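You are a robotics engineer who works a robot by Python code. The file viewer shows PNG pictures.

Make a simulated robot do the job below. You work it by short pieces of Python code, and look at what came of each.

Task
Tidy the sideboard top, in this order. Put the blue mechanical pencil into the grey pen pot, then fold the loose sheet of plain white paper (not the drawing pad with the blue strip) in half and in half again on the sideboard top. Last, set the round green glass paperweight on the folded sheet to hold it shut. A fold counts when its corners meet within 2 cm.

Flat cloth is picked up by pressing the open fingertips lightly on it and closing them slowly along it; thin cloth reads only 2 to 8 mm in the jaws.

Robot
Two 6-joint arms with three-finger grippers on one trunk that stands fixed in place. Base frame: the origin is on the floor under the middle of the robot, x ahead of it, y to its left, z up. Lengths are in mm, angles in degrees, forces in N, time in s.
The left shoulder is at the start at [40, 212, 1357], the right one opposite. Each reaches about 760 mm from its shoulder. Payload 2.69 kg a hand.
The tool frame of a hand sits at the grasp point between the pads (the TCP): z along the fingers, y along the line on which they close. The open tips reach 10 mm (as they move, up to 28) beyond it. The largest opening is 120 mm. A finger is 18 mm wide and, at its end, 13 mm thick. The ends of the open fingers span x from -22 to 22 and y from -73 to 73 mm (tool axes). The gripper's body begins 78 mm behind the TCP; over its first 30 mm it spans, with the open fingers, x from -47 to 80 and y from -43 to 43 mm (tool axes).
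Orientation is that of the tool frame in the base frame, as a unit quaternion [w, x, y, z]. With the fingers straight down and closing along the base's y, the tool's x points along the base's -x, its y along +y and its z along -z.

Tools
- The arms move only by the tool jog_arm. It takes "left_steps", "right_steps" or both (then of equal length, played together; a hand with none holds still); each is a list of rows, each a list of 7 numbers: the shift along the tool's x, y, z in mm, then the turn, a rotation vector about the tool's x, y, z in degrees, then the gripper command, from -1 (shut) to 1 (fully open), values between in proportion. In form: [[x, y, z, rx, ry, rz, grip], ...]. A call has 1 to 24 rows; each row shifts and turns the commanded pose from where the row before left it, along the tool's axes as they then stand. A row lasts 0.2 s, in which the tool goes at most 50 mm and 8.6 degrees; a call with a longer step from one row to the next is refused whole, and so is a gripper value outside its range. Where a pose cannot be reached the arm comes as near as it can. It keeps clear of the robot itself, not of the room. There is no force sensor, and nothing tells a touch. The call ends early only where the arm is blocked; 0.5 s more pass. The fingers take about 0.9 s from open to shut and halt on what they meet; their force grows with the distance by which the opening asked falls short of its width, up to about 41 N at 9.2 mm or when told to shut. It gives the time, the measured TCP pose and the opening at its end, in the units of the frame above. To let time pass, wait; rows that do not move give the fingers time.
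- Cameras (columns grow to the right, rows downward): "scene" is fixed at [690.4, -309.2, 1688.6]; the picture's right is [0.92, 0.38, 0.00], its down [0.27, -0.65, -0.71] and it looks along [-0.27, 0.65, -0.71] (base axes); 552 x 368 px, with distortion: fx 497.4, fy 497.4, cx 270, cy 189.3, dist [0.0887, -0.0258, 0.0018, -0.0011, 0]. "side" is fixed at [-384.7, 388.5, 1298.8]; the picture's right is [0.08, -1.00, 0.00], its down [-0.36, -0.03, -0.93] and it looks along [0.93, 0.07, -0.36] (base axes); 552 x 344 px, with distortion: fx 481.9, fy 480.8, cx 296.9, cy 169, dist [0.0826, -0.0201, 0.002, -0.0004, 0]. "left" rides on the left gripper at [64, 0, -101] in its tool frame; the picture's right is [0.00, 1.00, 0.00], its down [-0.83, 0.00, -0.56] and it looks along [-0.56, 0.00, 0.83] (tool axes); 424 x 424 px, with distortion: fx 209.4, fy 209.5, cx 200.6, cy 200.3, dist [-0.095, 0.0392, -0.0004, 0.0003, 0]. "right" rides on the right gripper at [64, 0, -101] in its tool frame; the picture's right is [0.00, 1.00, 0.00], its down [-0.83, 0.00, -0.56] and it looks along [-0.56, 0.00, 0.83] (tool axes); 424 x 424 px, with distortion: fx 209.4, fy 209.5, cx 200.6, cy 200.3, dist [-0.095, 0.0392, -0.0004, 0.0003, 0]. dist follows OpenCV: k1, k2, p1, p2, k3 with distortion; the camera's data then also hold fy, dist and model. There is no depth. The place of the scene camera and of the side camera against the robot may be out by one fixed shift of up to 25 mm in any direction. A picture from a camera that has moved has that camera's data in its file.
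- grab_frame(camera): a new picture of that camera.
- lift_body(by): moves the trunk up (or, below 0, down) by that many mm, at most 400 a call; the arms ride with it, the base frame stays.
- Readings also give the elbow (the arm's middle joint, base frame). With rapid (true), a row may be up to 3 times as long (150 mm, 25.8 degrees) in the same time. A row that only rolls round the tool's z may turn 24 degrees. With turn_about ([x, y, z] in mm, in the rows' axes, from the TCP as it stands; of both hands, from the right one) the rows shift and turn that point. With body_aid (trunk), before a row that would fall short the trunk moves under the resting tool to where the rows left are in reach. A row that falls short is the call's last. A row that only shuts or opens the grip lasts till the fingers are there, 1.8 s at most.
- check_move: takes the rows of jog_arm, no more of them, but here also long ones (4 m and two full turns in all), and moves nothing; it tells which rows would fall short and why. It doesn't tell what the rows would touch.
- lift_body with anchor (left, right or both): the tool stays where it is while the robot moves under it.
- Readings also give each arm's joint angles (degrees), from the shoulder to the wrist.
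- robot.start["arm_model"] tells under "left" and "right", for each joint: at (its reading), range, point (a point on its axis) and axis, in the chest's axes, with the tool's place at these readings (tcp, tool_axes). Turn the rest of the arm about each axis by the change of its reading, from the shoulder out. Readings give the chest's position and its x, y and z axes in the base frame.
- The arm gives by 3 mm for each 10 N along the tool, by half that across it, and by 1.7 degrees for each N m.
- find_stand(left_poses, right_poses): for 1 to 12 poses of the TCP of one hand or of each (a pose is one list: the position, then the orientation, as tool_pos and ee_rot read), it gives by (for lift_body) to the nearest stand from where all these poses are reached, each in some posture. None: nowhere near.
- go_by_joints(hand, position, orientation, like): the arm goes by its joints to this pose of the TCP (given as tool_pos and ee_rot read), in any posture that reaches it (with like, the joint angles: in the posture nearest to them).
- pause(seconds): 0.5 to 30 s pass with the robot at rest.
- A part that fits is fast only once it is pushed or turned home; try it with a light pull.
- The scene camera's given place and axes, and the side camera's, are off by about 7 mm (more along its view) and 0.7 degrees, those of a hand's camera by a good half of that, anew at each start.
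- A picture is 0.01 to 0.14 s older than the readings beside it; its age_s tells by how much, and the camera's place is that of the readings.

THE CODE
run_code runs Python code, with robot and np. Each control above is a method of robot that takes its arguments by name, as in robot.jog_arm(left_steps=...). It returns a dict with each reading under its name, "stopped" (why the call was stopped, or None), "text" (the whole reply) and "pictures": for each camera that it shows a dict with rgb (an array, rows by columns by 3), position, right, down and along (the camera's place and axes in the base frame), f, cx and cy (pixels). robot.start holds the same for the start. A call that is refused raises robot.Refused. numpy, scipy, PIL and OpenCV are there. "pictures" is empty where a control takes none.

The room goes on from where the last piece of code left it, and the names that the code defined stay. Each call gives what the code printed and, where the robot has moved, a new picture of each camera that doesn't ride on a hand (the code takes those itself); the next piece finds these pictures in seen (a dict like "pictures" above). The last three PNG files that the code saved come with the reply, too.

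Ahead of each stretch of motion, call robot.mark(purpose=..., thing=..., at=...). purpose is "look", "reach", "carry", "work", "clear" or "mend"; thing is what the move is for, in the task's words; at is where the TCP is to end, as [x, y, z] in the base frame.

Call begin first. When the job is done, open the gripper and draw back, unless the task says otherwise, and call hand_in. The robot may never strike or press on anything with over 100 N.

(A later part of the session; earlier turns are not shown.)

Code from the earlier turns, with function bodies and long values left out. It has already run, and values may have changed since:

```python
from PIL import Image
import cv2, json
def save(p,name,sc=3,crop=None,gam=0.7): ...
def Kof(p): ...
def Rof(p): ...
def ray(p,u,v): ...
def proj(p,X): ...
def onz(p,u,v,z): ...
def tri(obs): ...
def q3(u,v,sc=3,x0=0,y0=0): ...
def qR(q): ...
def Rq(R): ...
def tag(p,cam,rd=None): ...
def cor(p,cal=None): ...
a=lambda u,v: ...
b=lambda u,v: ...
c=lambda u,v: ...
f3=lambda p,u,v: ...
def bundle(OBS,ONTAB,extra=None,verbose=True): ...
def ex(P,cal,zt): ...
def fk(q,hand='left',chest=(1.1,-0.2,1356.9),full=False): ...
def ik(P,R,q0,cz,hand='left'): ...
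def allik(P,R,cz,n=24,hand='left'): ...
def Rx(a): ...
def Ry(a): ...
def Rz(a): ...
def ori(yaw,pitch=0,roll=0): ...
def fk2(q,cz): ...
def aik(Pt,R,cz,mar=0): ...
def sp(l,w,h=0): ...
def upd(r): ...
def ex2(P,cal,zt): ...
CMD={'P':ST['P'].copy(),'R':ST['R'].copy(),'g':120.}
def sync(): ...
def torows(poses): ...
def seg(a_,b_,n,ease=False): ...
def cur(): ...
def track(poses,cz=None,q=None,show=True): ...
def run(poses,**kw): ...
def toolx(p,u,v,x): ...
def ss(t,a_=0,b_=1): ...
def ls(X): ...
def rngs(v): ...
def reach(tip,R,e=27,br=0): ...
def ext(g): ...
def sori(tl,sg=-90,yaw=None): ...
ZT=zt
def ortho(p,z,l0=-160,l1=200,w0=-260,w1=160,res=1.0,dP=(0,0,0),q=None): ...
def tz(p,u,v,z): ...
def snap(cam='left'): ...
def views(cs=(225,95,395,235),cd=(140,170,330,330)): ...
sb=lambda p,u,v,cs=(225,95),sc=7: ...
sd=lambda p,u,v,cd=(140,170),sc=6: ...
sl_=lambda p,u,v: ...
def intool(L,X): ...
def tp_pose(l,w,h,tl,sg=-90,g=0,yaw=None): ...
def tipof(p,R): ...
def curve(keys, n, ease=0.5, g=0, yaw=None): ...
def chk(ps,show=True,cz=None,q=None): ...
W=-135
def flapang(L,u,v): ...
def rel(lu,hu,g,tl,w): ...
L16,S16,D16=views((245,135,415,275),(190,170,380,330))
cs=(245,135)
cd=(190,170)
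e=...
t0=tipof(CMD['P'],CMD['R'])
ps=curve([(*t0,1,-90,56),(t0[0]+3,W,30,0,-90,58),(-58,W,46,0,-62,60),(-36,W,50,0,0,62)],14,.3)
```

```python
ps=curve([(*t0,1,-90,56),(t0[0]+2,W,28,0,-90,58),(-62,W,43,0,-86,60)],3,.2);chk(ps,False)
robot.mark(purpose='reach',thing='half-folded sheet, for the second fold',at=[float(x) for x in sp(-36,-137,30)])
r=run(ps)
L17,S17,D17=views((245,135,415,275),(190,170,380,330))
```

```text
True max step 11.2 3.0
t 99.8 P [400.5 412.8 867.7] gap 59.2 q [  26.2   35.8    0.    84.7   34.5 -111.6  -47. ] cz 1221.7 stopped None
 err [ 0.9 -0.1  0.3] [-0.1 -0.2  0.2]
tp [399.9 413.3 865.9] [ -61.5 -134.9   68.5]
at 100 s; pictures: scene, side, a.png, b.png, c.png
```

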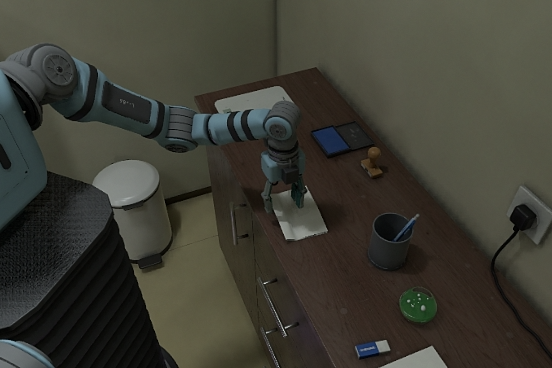

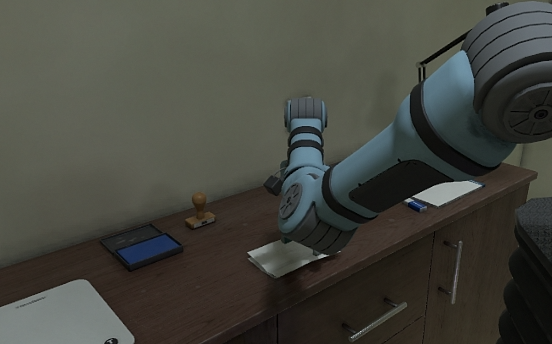

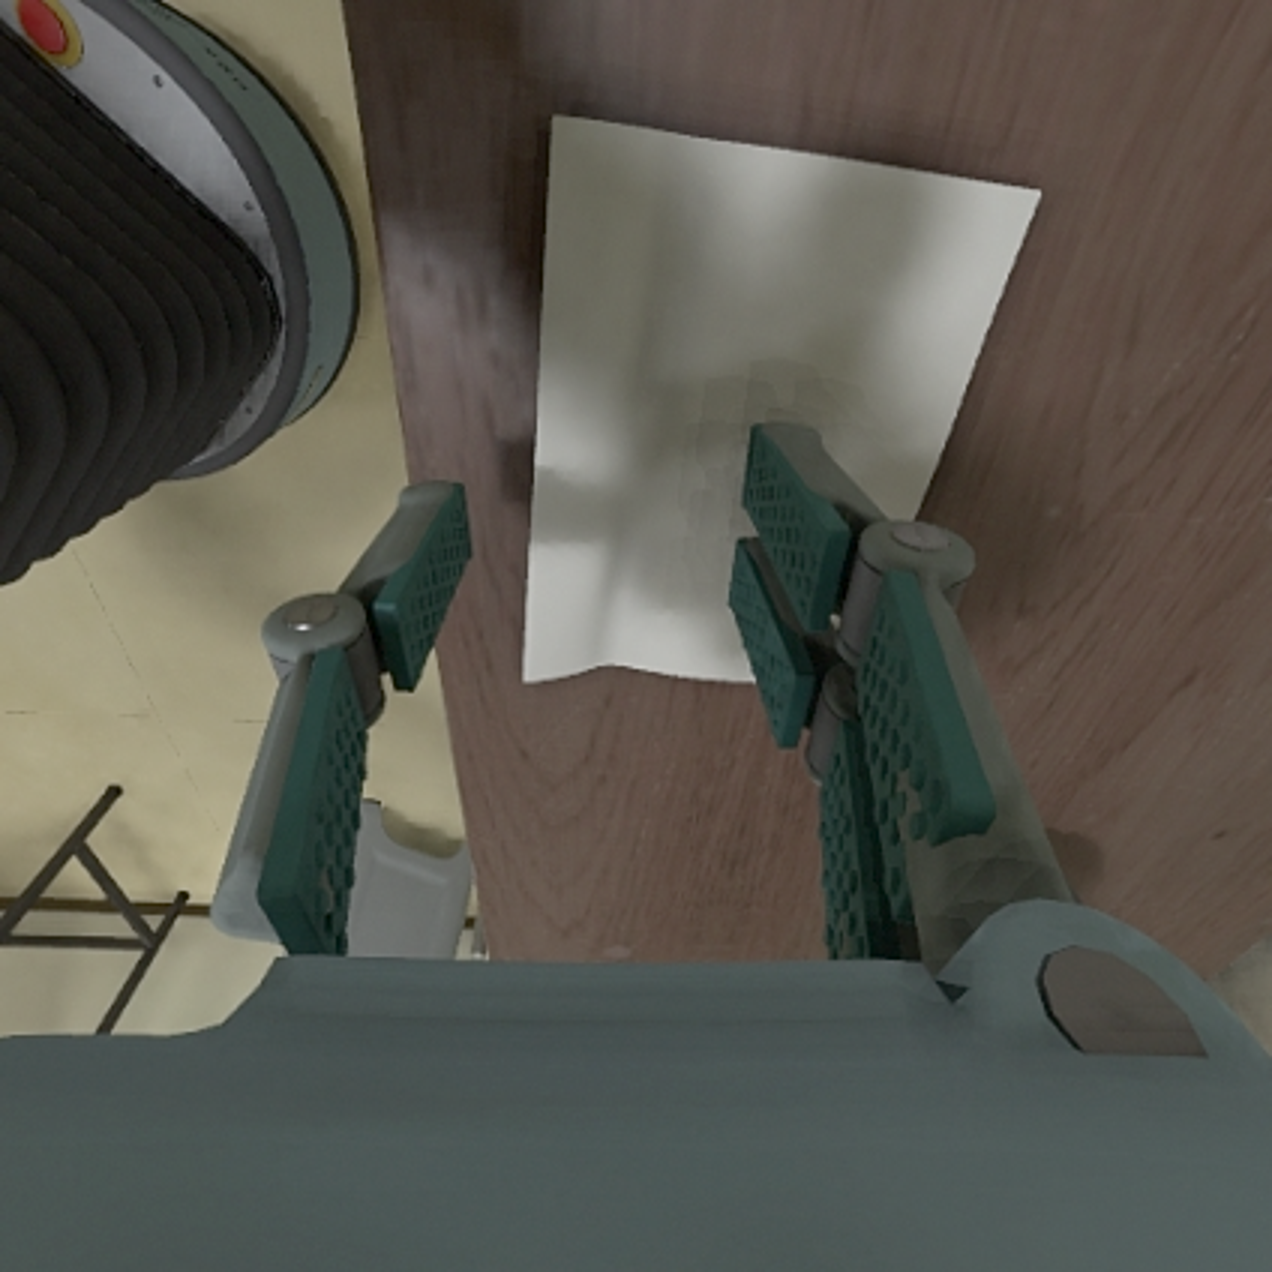

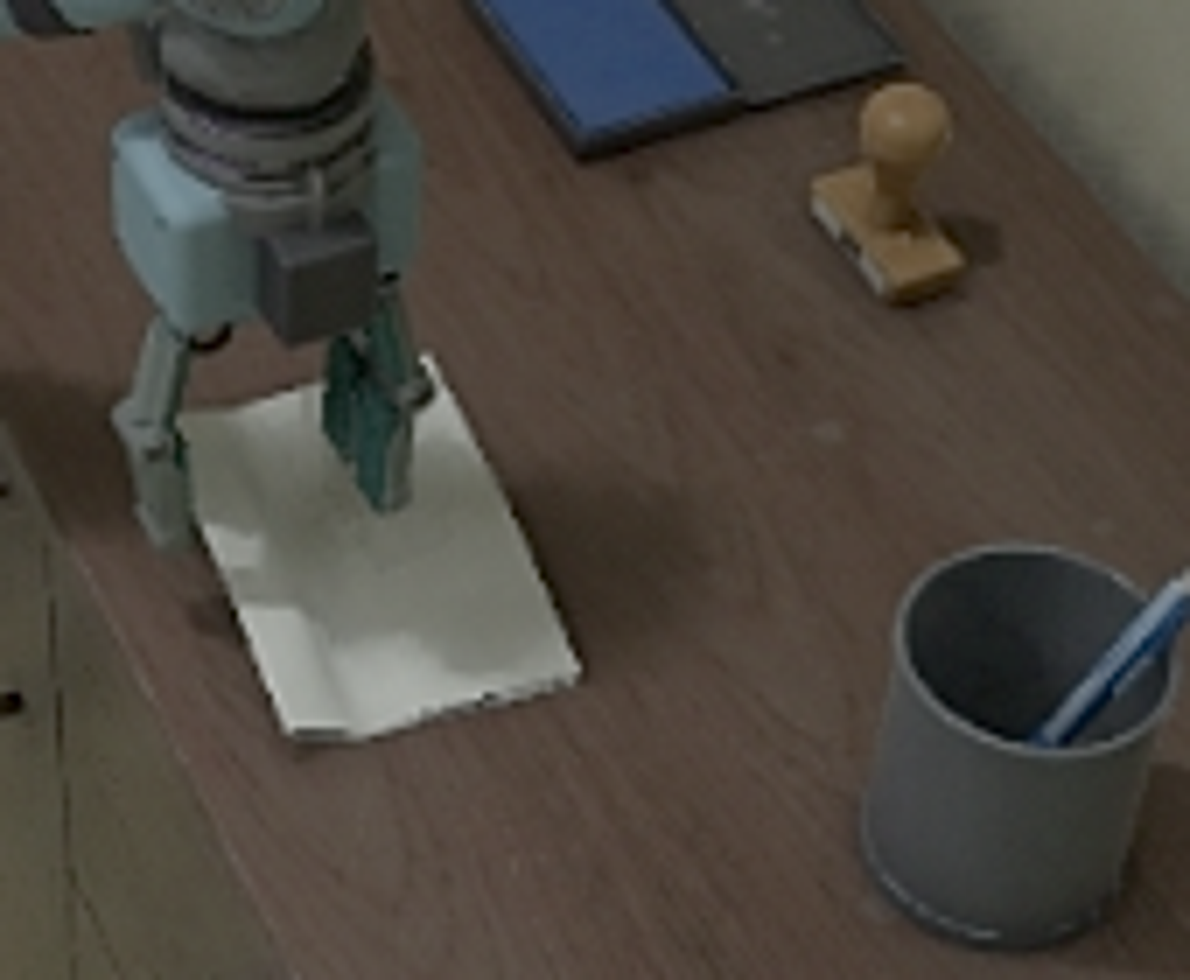

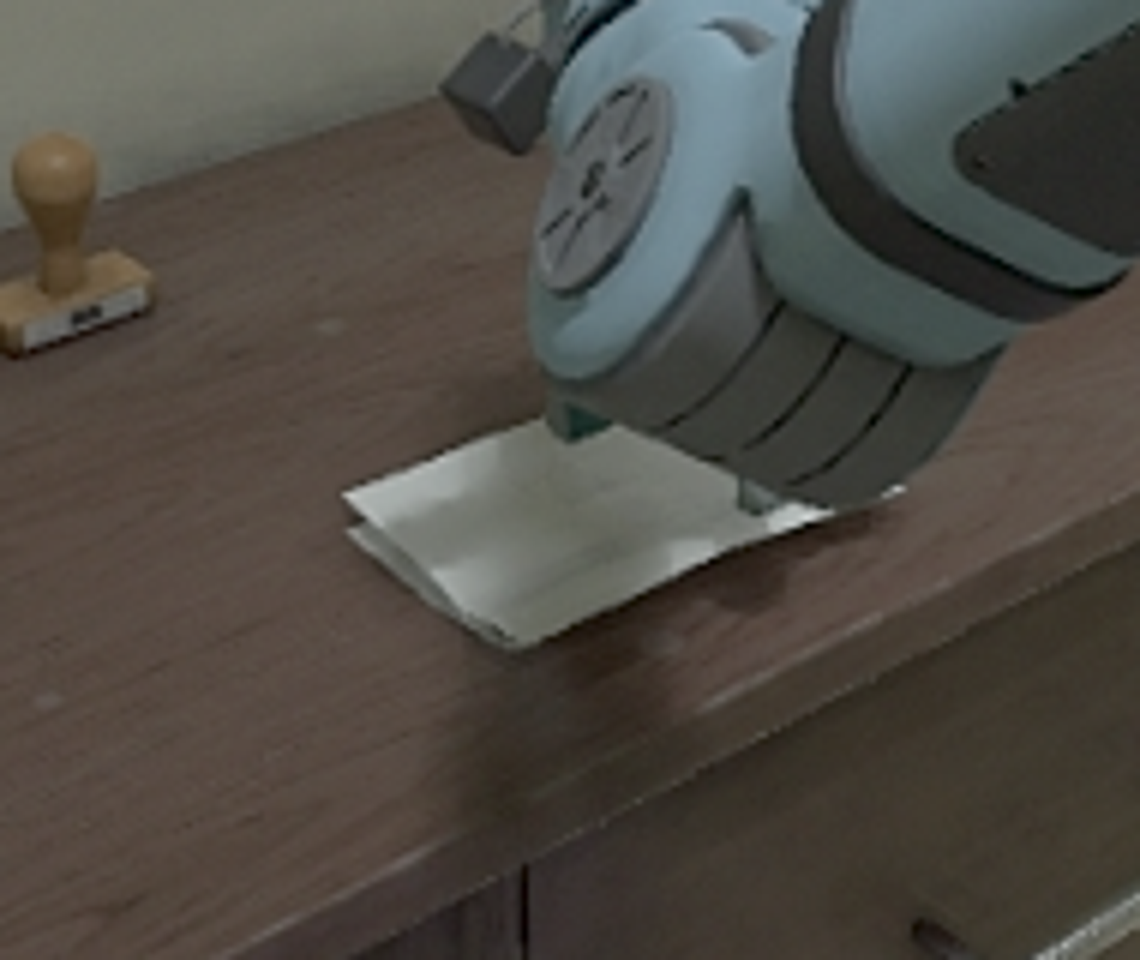

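```python
G2=62
ps=curve([(-62,W,43,0,-86,60),(-56,W-.5,38,0,-45,61),(-51,-136,27,0,-2,G2)],12,.25);chk(ps,False)
r=run(ps)
L18,S18,D18=views((245,135,415,275),(190,170,380,330))
```

```text
True max step 2.1 7.9
t 102.8 P [408.1 419.9 851.9] gap 61.4 q [  27.5   34.5    0.    79.    31.9 -108.1   33.6] cz 1221.7 stopped None
 err [-0.3  0.4  0.5] [-0.1 -0.1 -0.1]
tp [407.7 419.5 850.6] [ -51.5 -135.6   53.1]
at 103 s; pictures: scene, side, a.png, b.png, c.png
```

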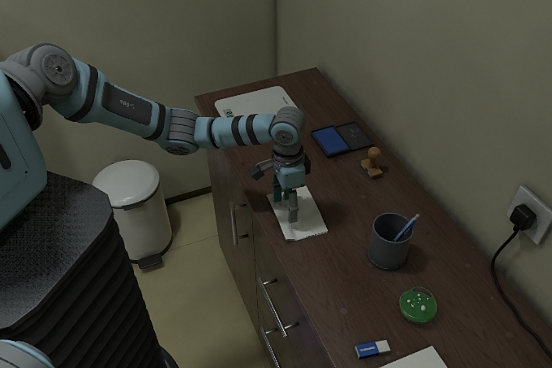

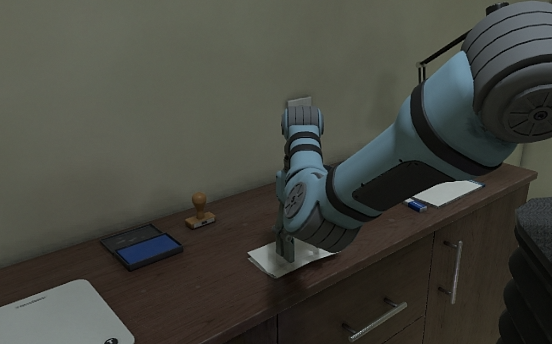

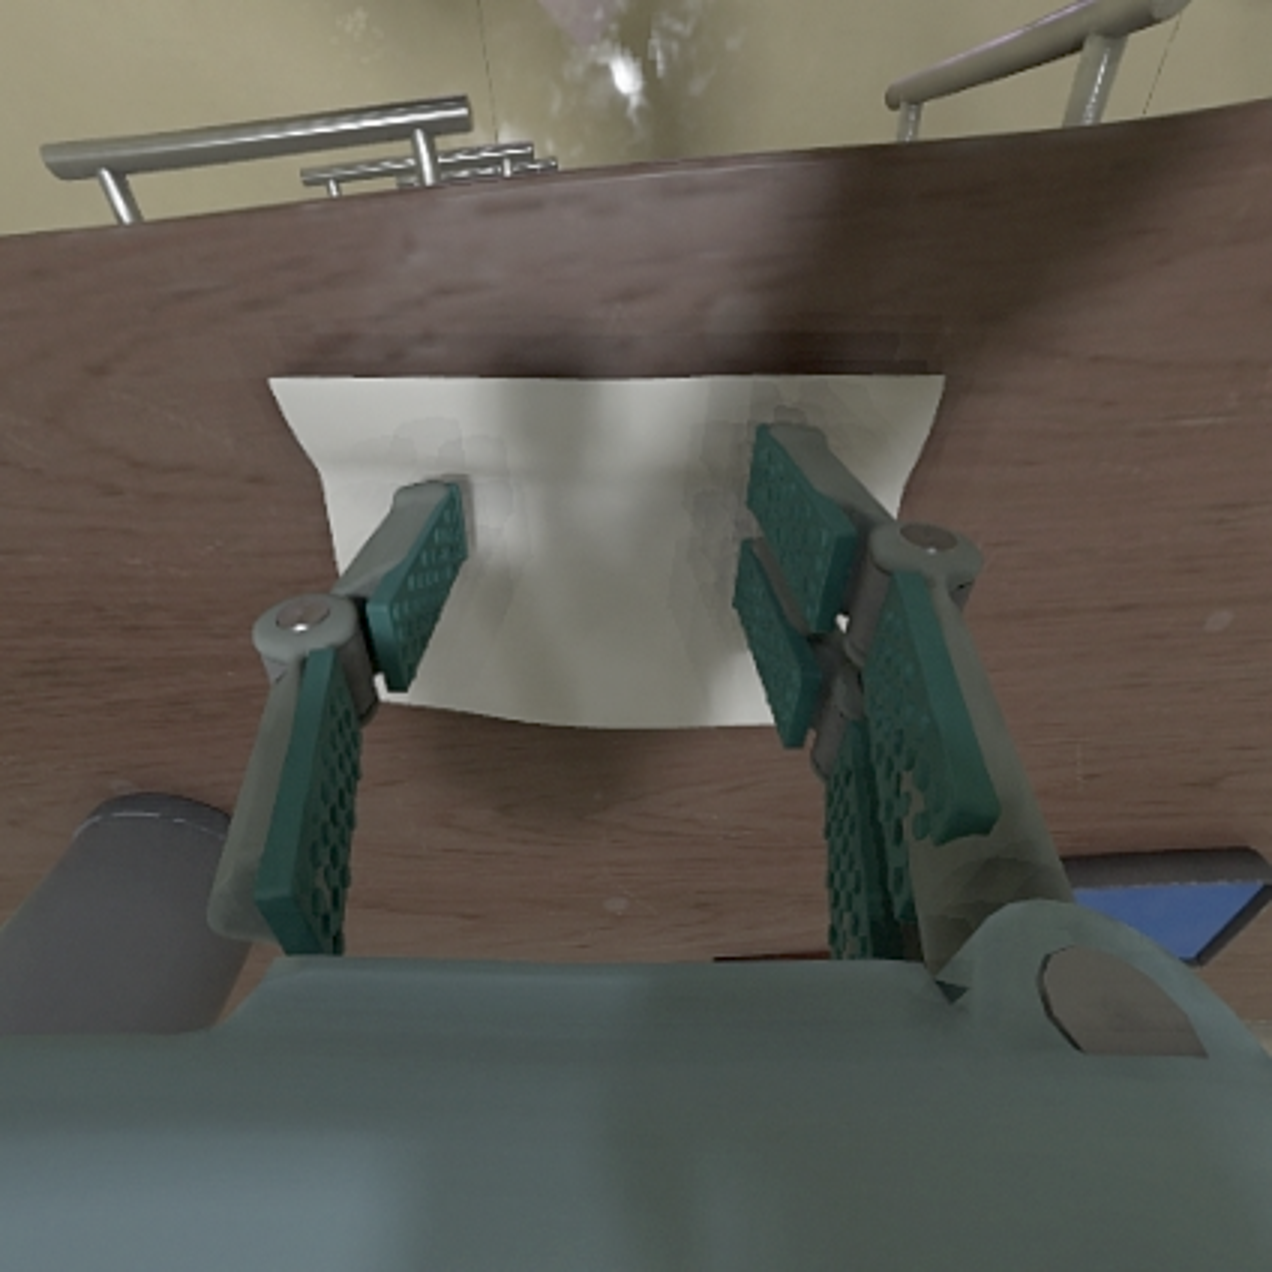

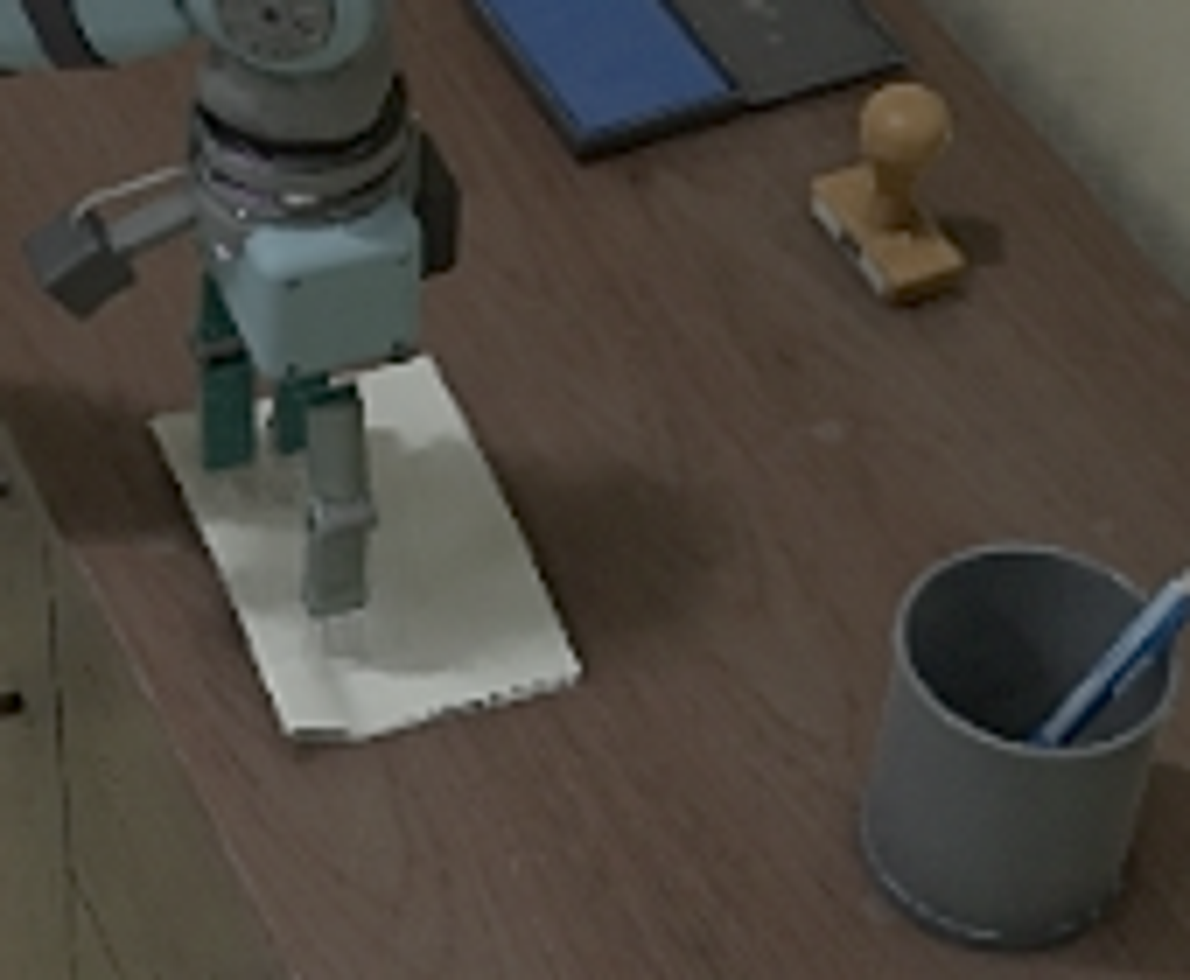

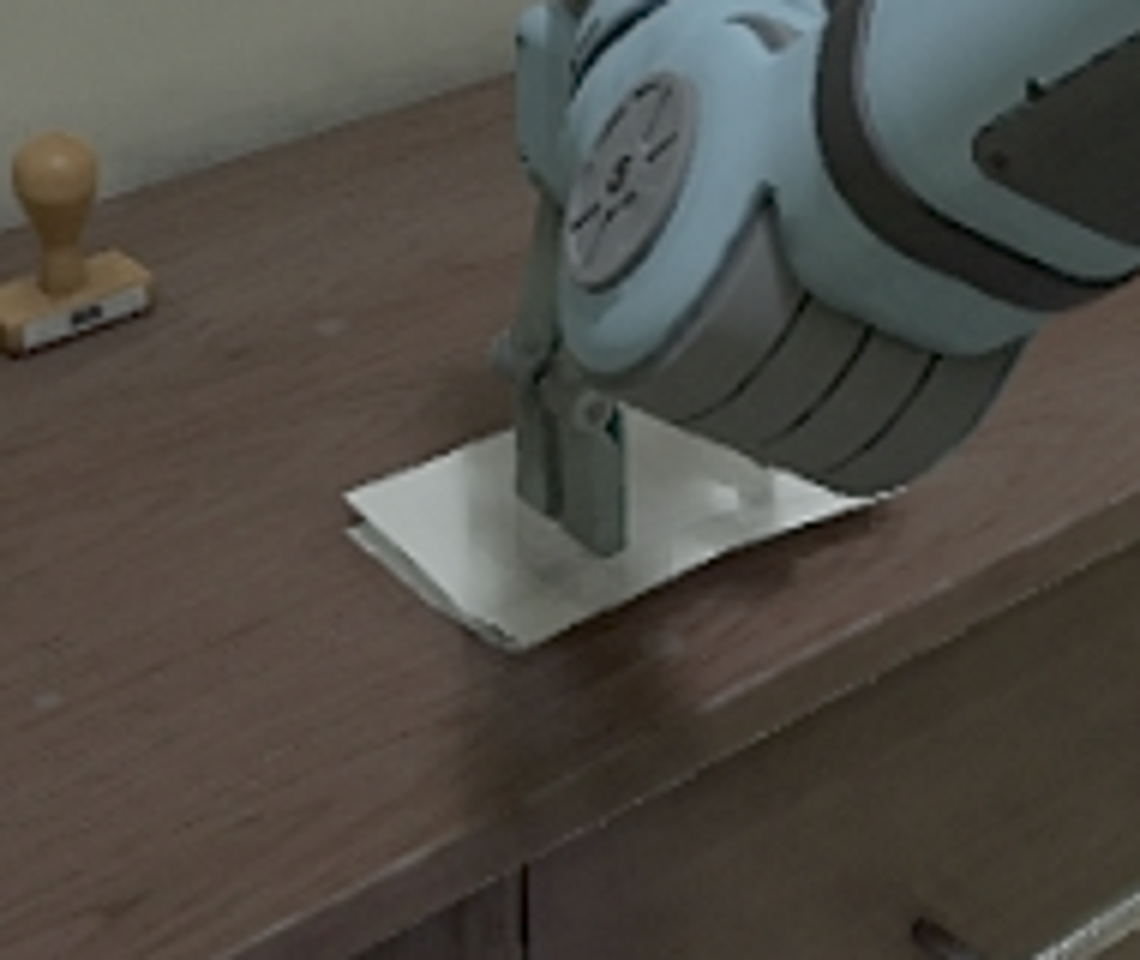

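```python
a1,a2=tz(L18,269,378,53-13),tz(L18,945,375,53-10.5);print(a1,a2,(a1+a2)/2,tz(L18,320,470,53-4),tz(L18,904,492,53-4))
R2=CMD['R'].copy();p0=CMD['P'].copy();pt=p0+R2[:,1]*float(np.clip((a1+a2)[1]/2,-3,3));pt[2]=826.5
ps=[(p0+(pt-p0)*k,R2,G2) for k in(.3,.6,.8,.92,1)]
ps+=[(pt+[0,0,0.35*(ext(g)-ext(G2))],R2,g) for g in(58,54,50,46,42)]
robot.mark(purpose='work',thing='second fold of the sheet',at=[float(x) for x in pt])
r=run(ps)
L19,S19,D19=views((245,135,415,275),(190,170,380,330))
```

```text
[ 28.8 -73.9  40. ] [29.2 76.2 42.5] [29.   1.1 41.3] [  3.6 -71.7  49. ] [-2.  77.3 49. ]
t 106.1 P [407.4 422.2 828.8] gap 41.3 q [  26.3   33.4    0.    75.7   30.5 -103.7   32.2] cz 1221.8 stopped None
 err [-0.3  1.8  1.7] [ 0.1 -0.3  0. ]
tp [408.4 421.1 829.8] [ -49.9 -134.8   32.3]
at 106 s; pictures: scene, side, a.png, b.png, c.png
```

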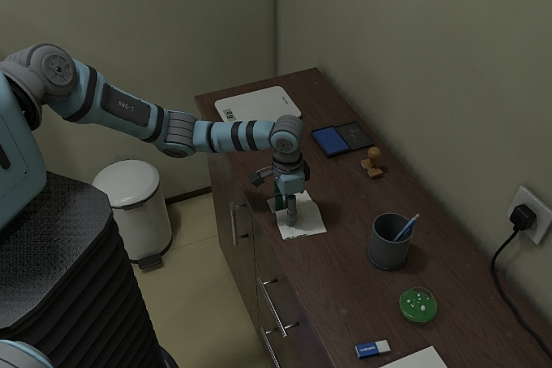

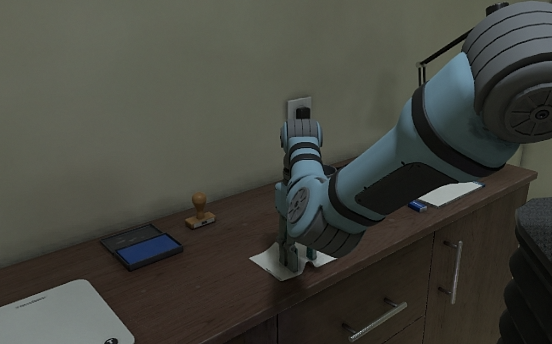

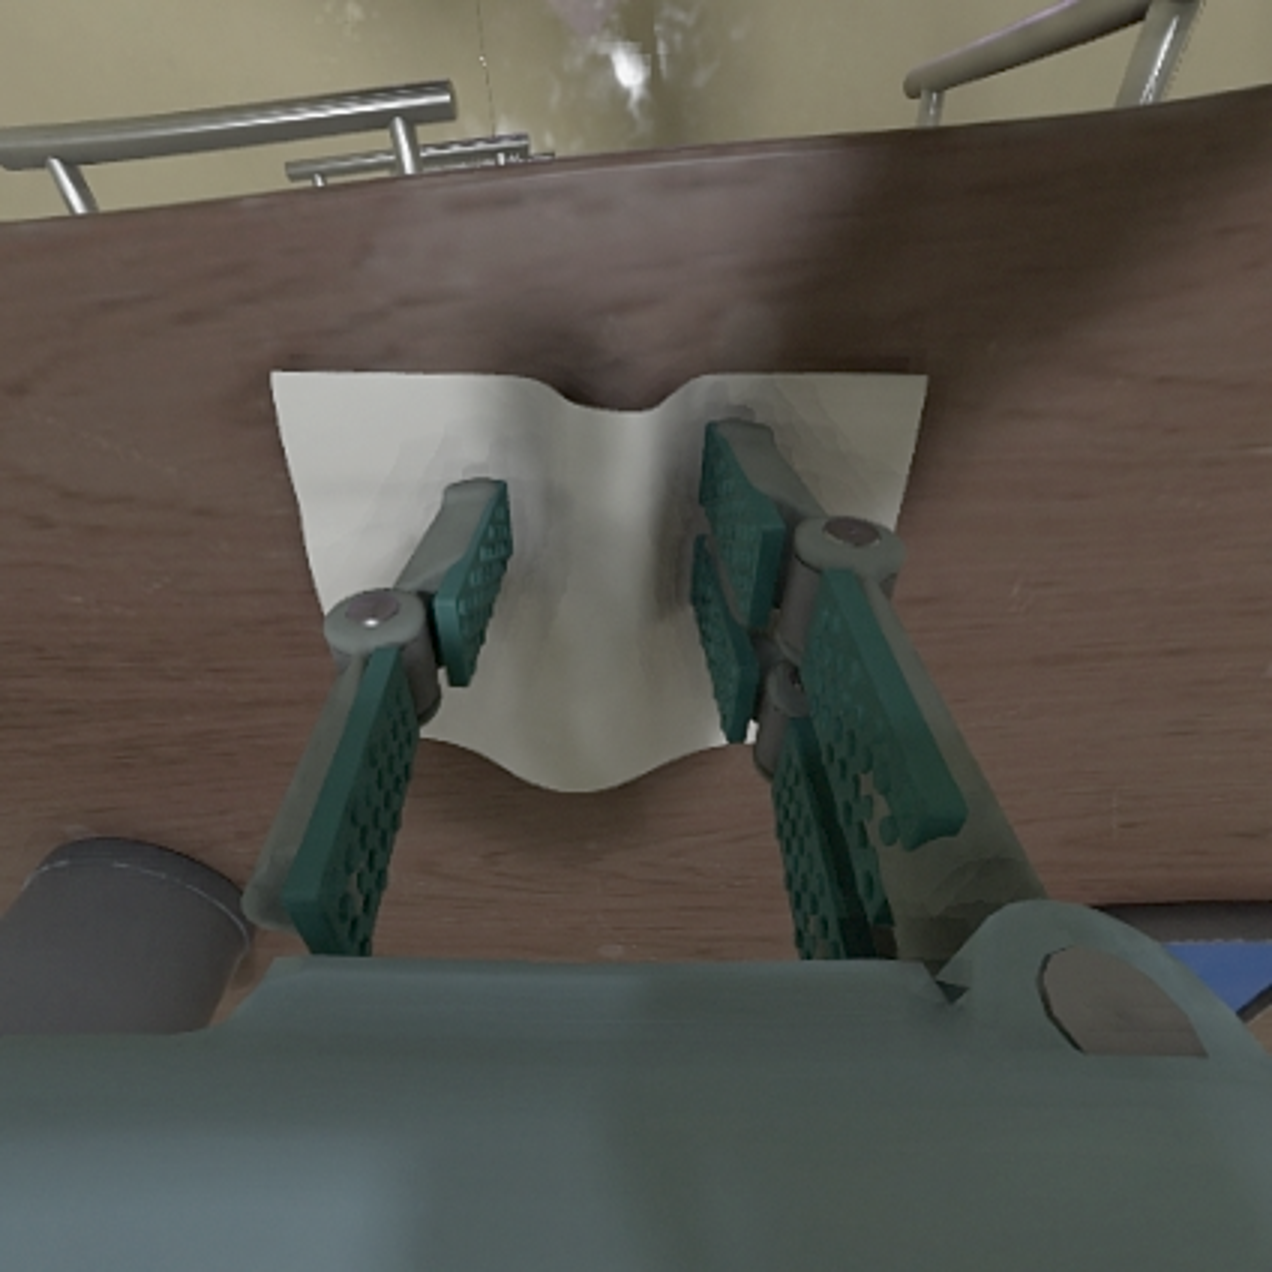

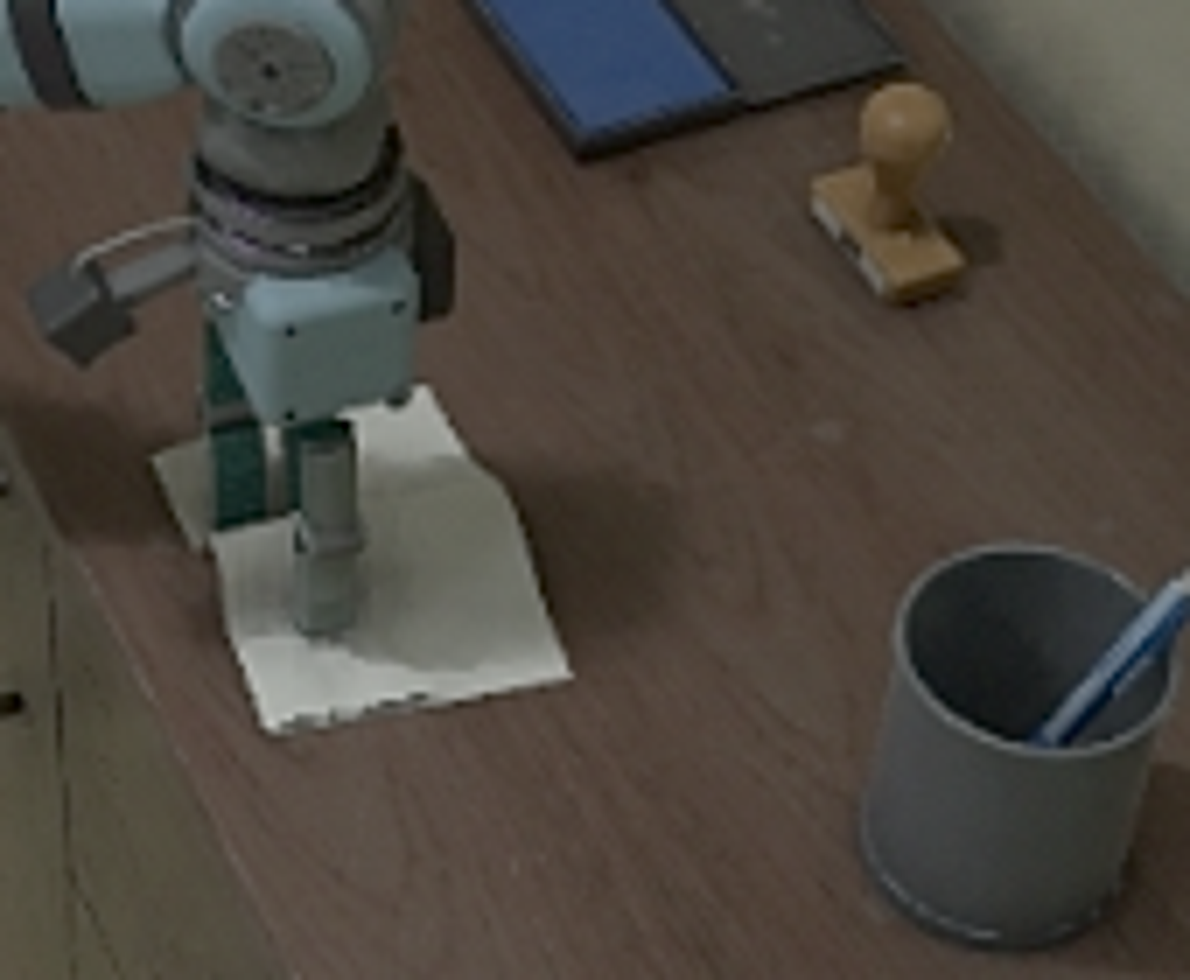

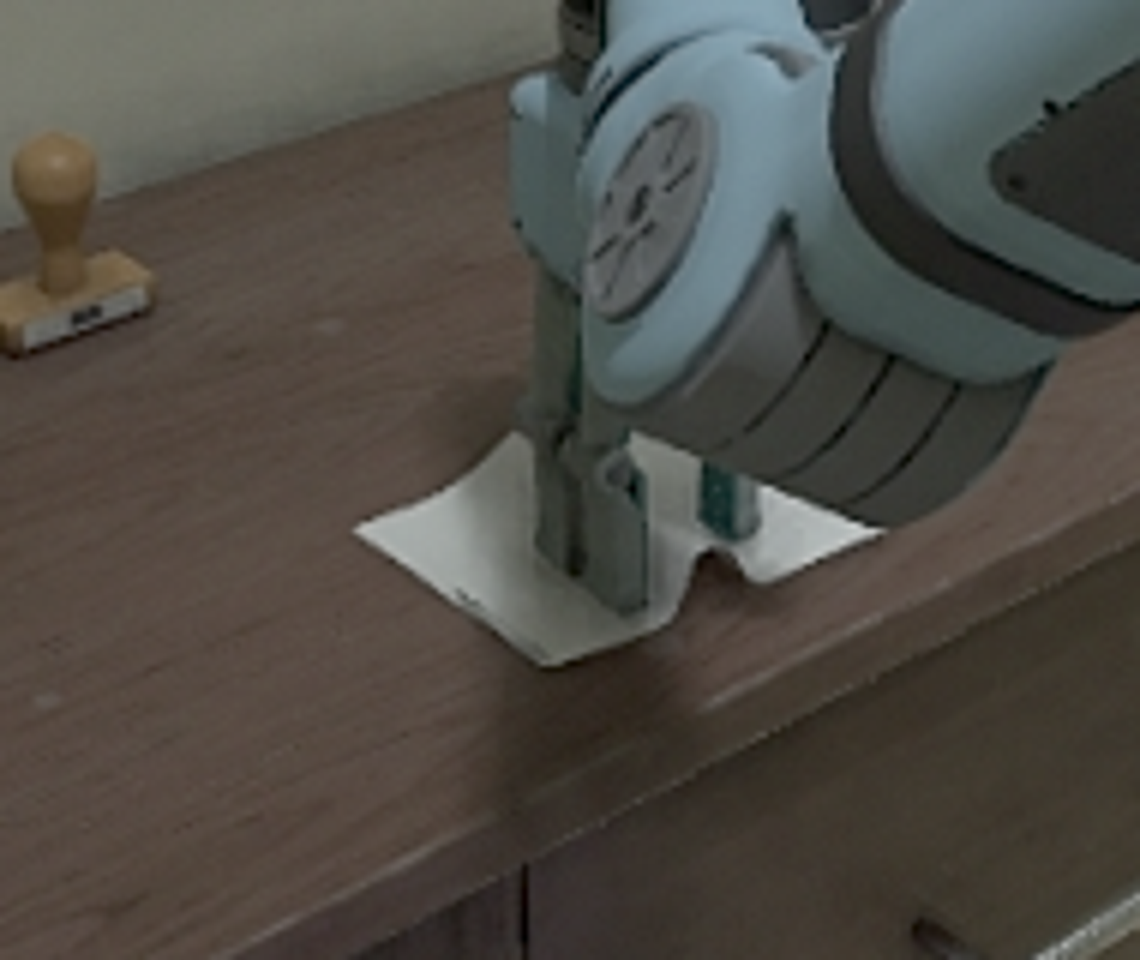

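```python
import matplotlib; matplotlib.use('Agg'); import matplotlib.pyplot as plt
def edge_profile(L,u0,u1,v0,v1,top=True):
    g=L['rgb'].astype(float)[...,1];out=[]
    for u in range(u0,u1):
        col=g[v0:v1,u];d=np.diff(col)*(1 if top else -1);i=np.argmax(d)
        if 0<i<len(d)-1:
            den=d[i-1]-2*d[i]+d[i+1];out.append((u,v0+i+.5+(.5*(d[i-1]-d[i+1])/den if den else 0)))
    return np.array(out)
e=edge_profile(L19,92,308,118,145)
c1,c2=tz(L19,271,372,29),tz(L19,927,375,29);print(c1,c2)
xs=(c1[0]+c2[0])/2
pr=np.array([toolx(L19,u,v,xs) for u,v in e])
plt.figure(figsize=(14,4));plt.plot(pr[:,1],29-pr[:,2],'.');plt.axis('equal');plt.grid();plt.savefig('a.png');plt.close()
save(L19,'b.png',8,(130,110,280,275),0.9);save(D19,'c.png',14,(240,235,345,290),.8)
```

```text
Traceback (most recent call last):
  File "code42", line 2, in <module>
    import matplotlib; matplotlib.use('Agg'); import matplotlib.pyplot as plt
    ^^^^^^^^^^^^^^^^^
ModuleNotFoundError: No module named 'matplotlib'
at 106 s; pictures: none, as the robot has not moved
```

```python
def edge_profile(L,u0,u1,v0,v1,top=True):
    g=L['rgb'].astype(float)[...,1];out=[]
    for u in range(u0,u1):
        col=g[v0:v1,u];d=np.diff(col)*(1 if top else -1);i=np.argmax(d)
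        if 0<i<len(d)-1:
            den=d[i-1]-2*d[i]+d[i+1];out.append((u,v0+i+.5+(.5*(d[i-1]-d[i+1])/den if den else 0)))
    return np.array(out)
def plotxy(sets,name,sc=9,x0=-80,x1=80,y0=-8,y1=45):
    im=np.full((int((y1-y0)*sc),int((x1-x0)*sc),3),255,np.uint8)
    for x in range(x0,x1,10): cv2.line(im,(int((x-x0)*sc),0),(int((x-x0)*sc),im.shape[0]),(0,0,0) if x==0 else (200,200,200))
    for y in range(0,y1,10): cv2.line(im,(0,int((y1-y)*sc)),(im.shape[1],int((y1-y)*sc)),(200,200,200))
    for pts_,col in zip(sets,[(255,0,0),(0,0,255),(0,150,0)]):
        for x,y in pts_: cv2.circle(im,(int((x-x0)*sc),int((y1-y)*sc)),2,col,-1)
    Image.fromarray(im).save(name)
e=edge_profile(L19,92,308,118,145)
c1,c2=tz(L19,271,372,29),tz(L19,927,375,29);print(c1,c2)
xs=(c1[0]+c2[0])/2
pr=np.array([toolx(L19,u,v,xs) for u,v in e])
e2=edge_profile(L19,142,242,240,270,False);pr2=np.array([toolx(L19,u,v,xs-104) for u,v in e2])
plotxy([np.c_[pr[:,1],29-pr[:,2]],np.c_[pr2[:,1],29-pr2[:,2]]],'a.png')
save(L19,'b.png',7,(130,110,280,275),0.9);save(D19,'c.png',14,(240,235,345,290),.8)
```

```text
[ 32.5 -67.3  29. ] [32.2 65.2 29. ]
at 106 s; pictures: a.png, b.png, c.png
```

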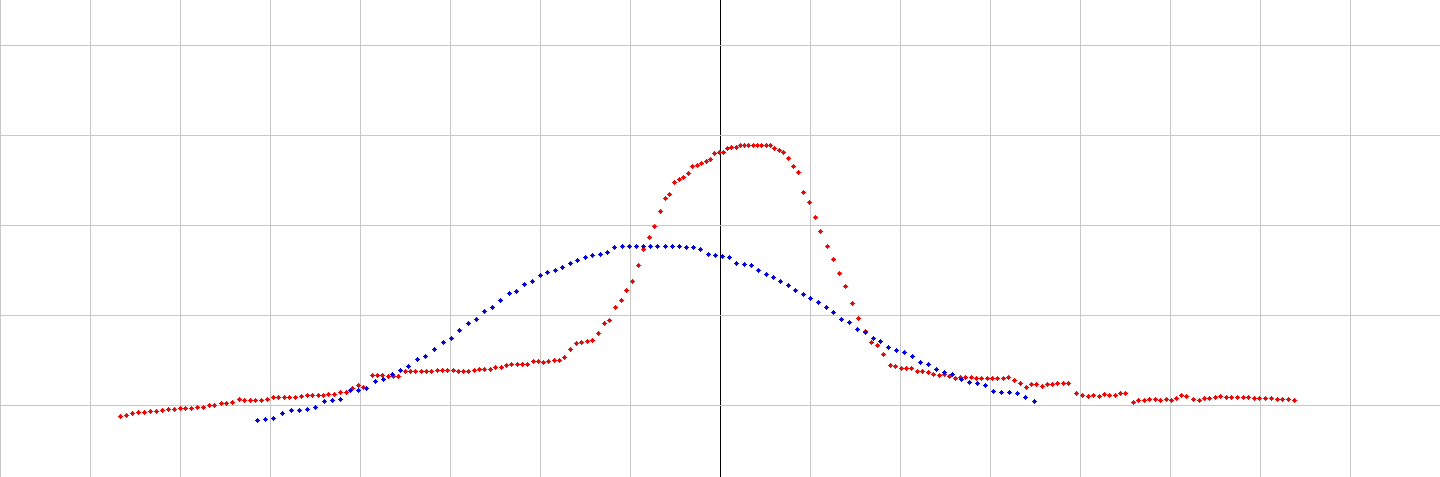

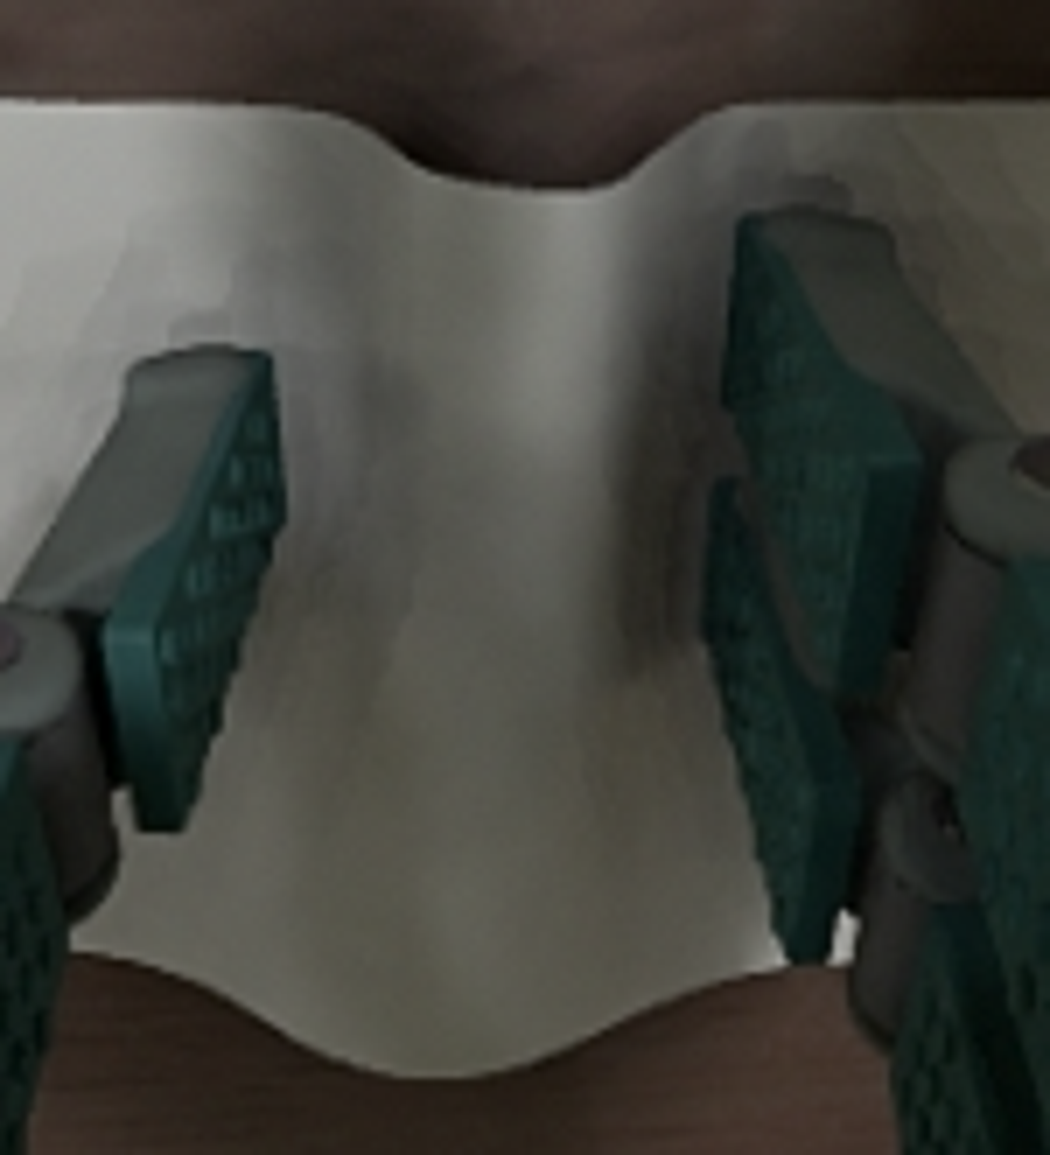

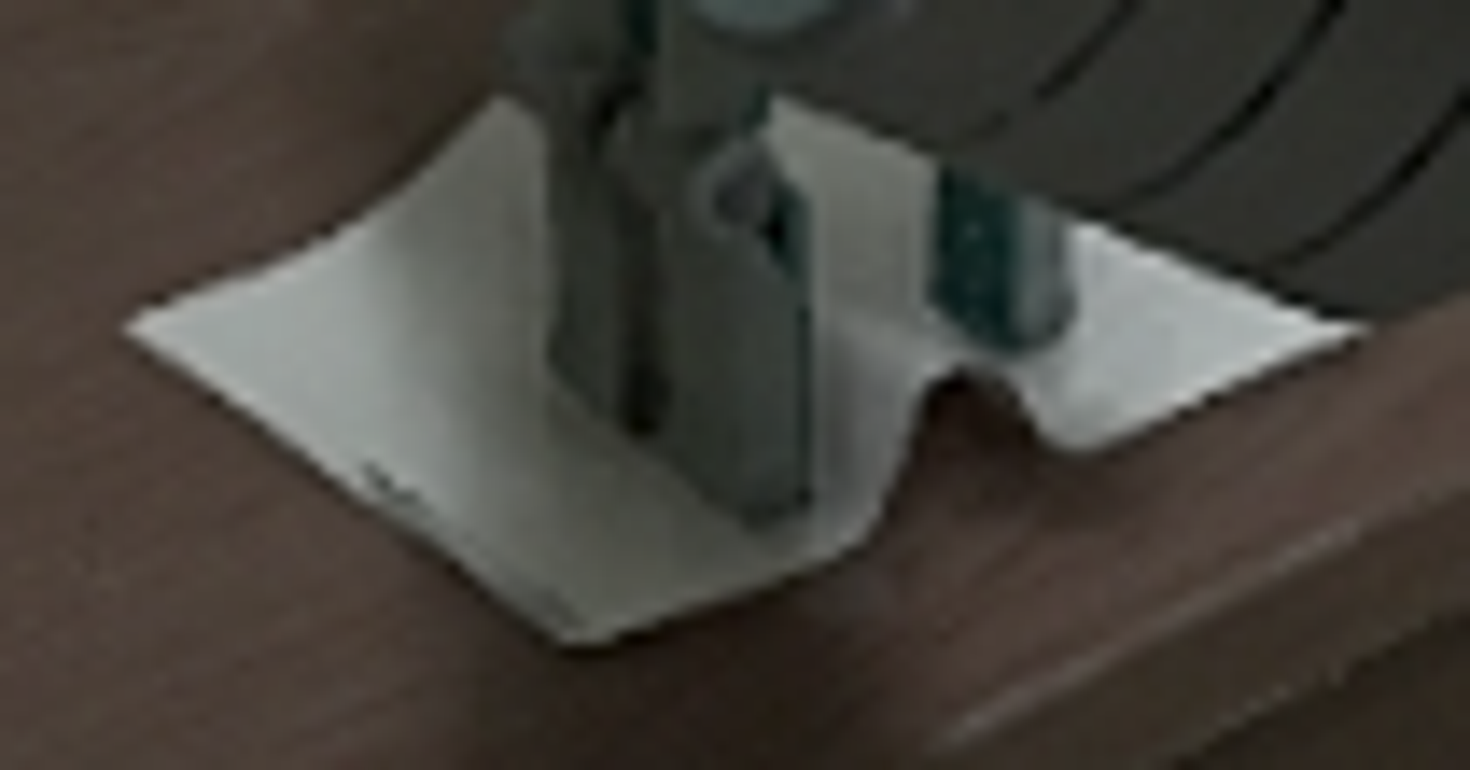

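```python
p0=CMD['P'].copy()
ps=[(p0+[0,0,dz],R2,g) for g,dz in((37,.2),(32,.4),(27,.5),(22,.5))]
r=run(ps)
L20,S20,D20=views((245,135,415,275),(190,170,380,330));save(D20,'c.png',14,(240,235,345,290),.8)
```

```text
t 108.2 P [408.1 420.8 828.8] gap 21.6 q [  26.5   33.2    0.    75.5   30.2 -104.    32.2] cz 1221.7 stopped None
 err [0.4 0.4 1.2] [ 0.2 -0.3  0.1]
tp [409.3 421.2 828.6] [ -49.2 -135.4   31.2]
at 108 s; pictures: scene, side, a.png, b.png, c.png
```

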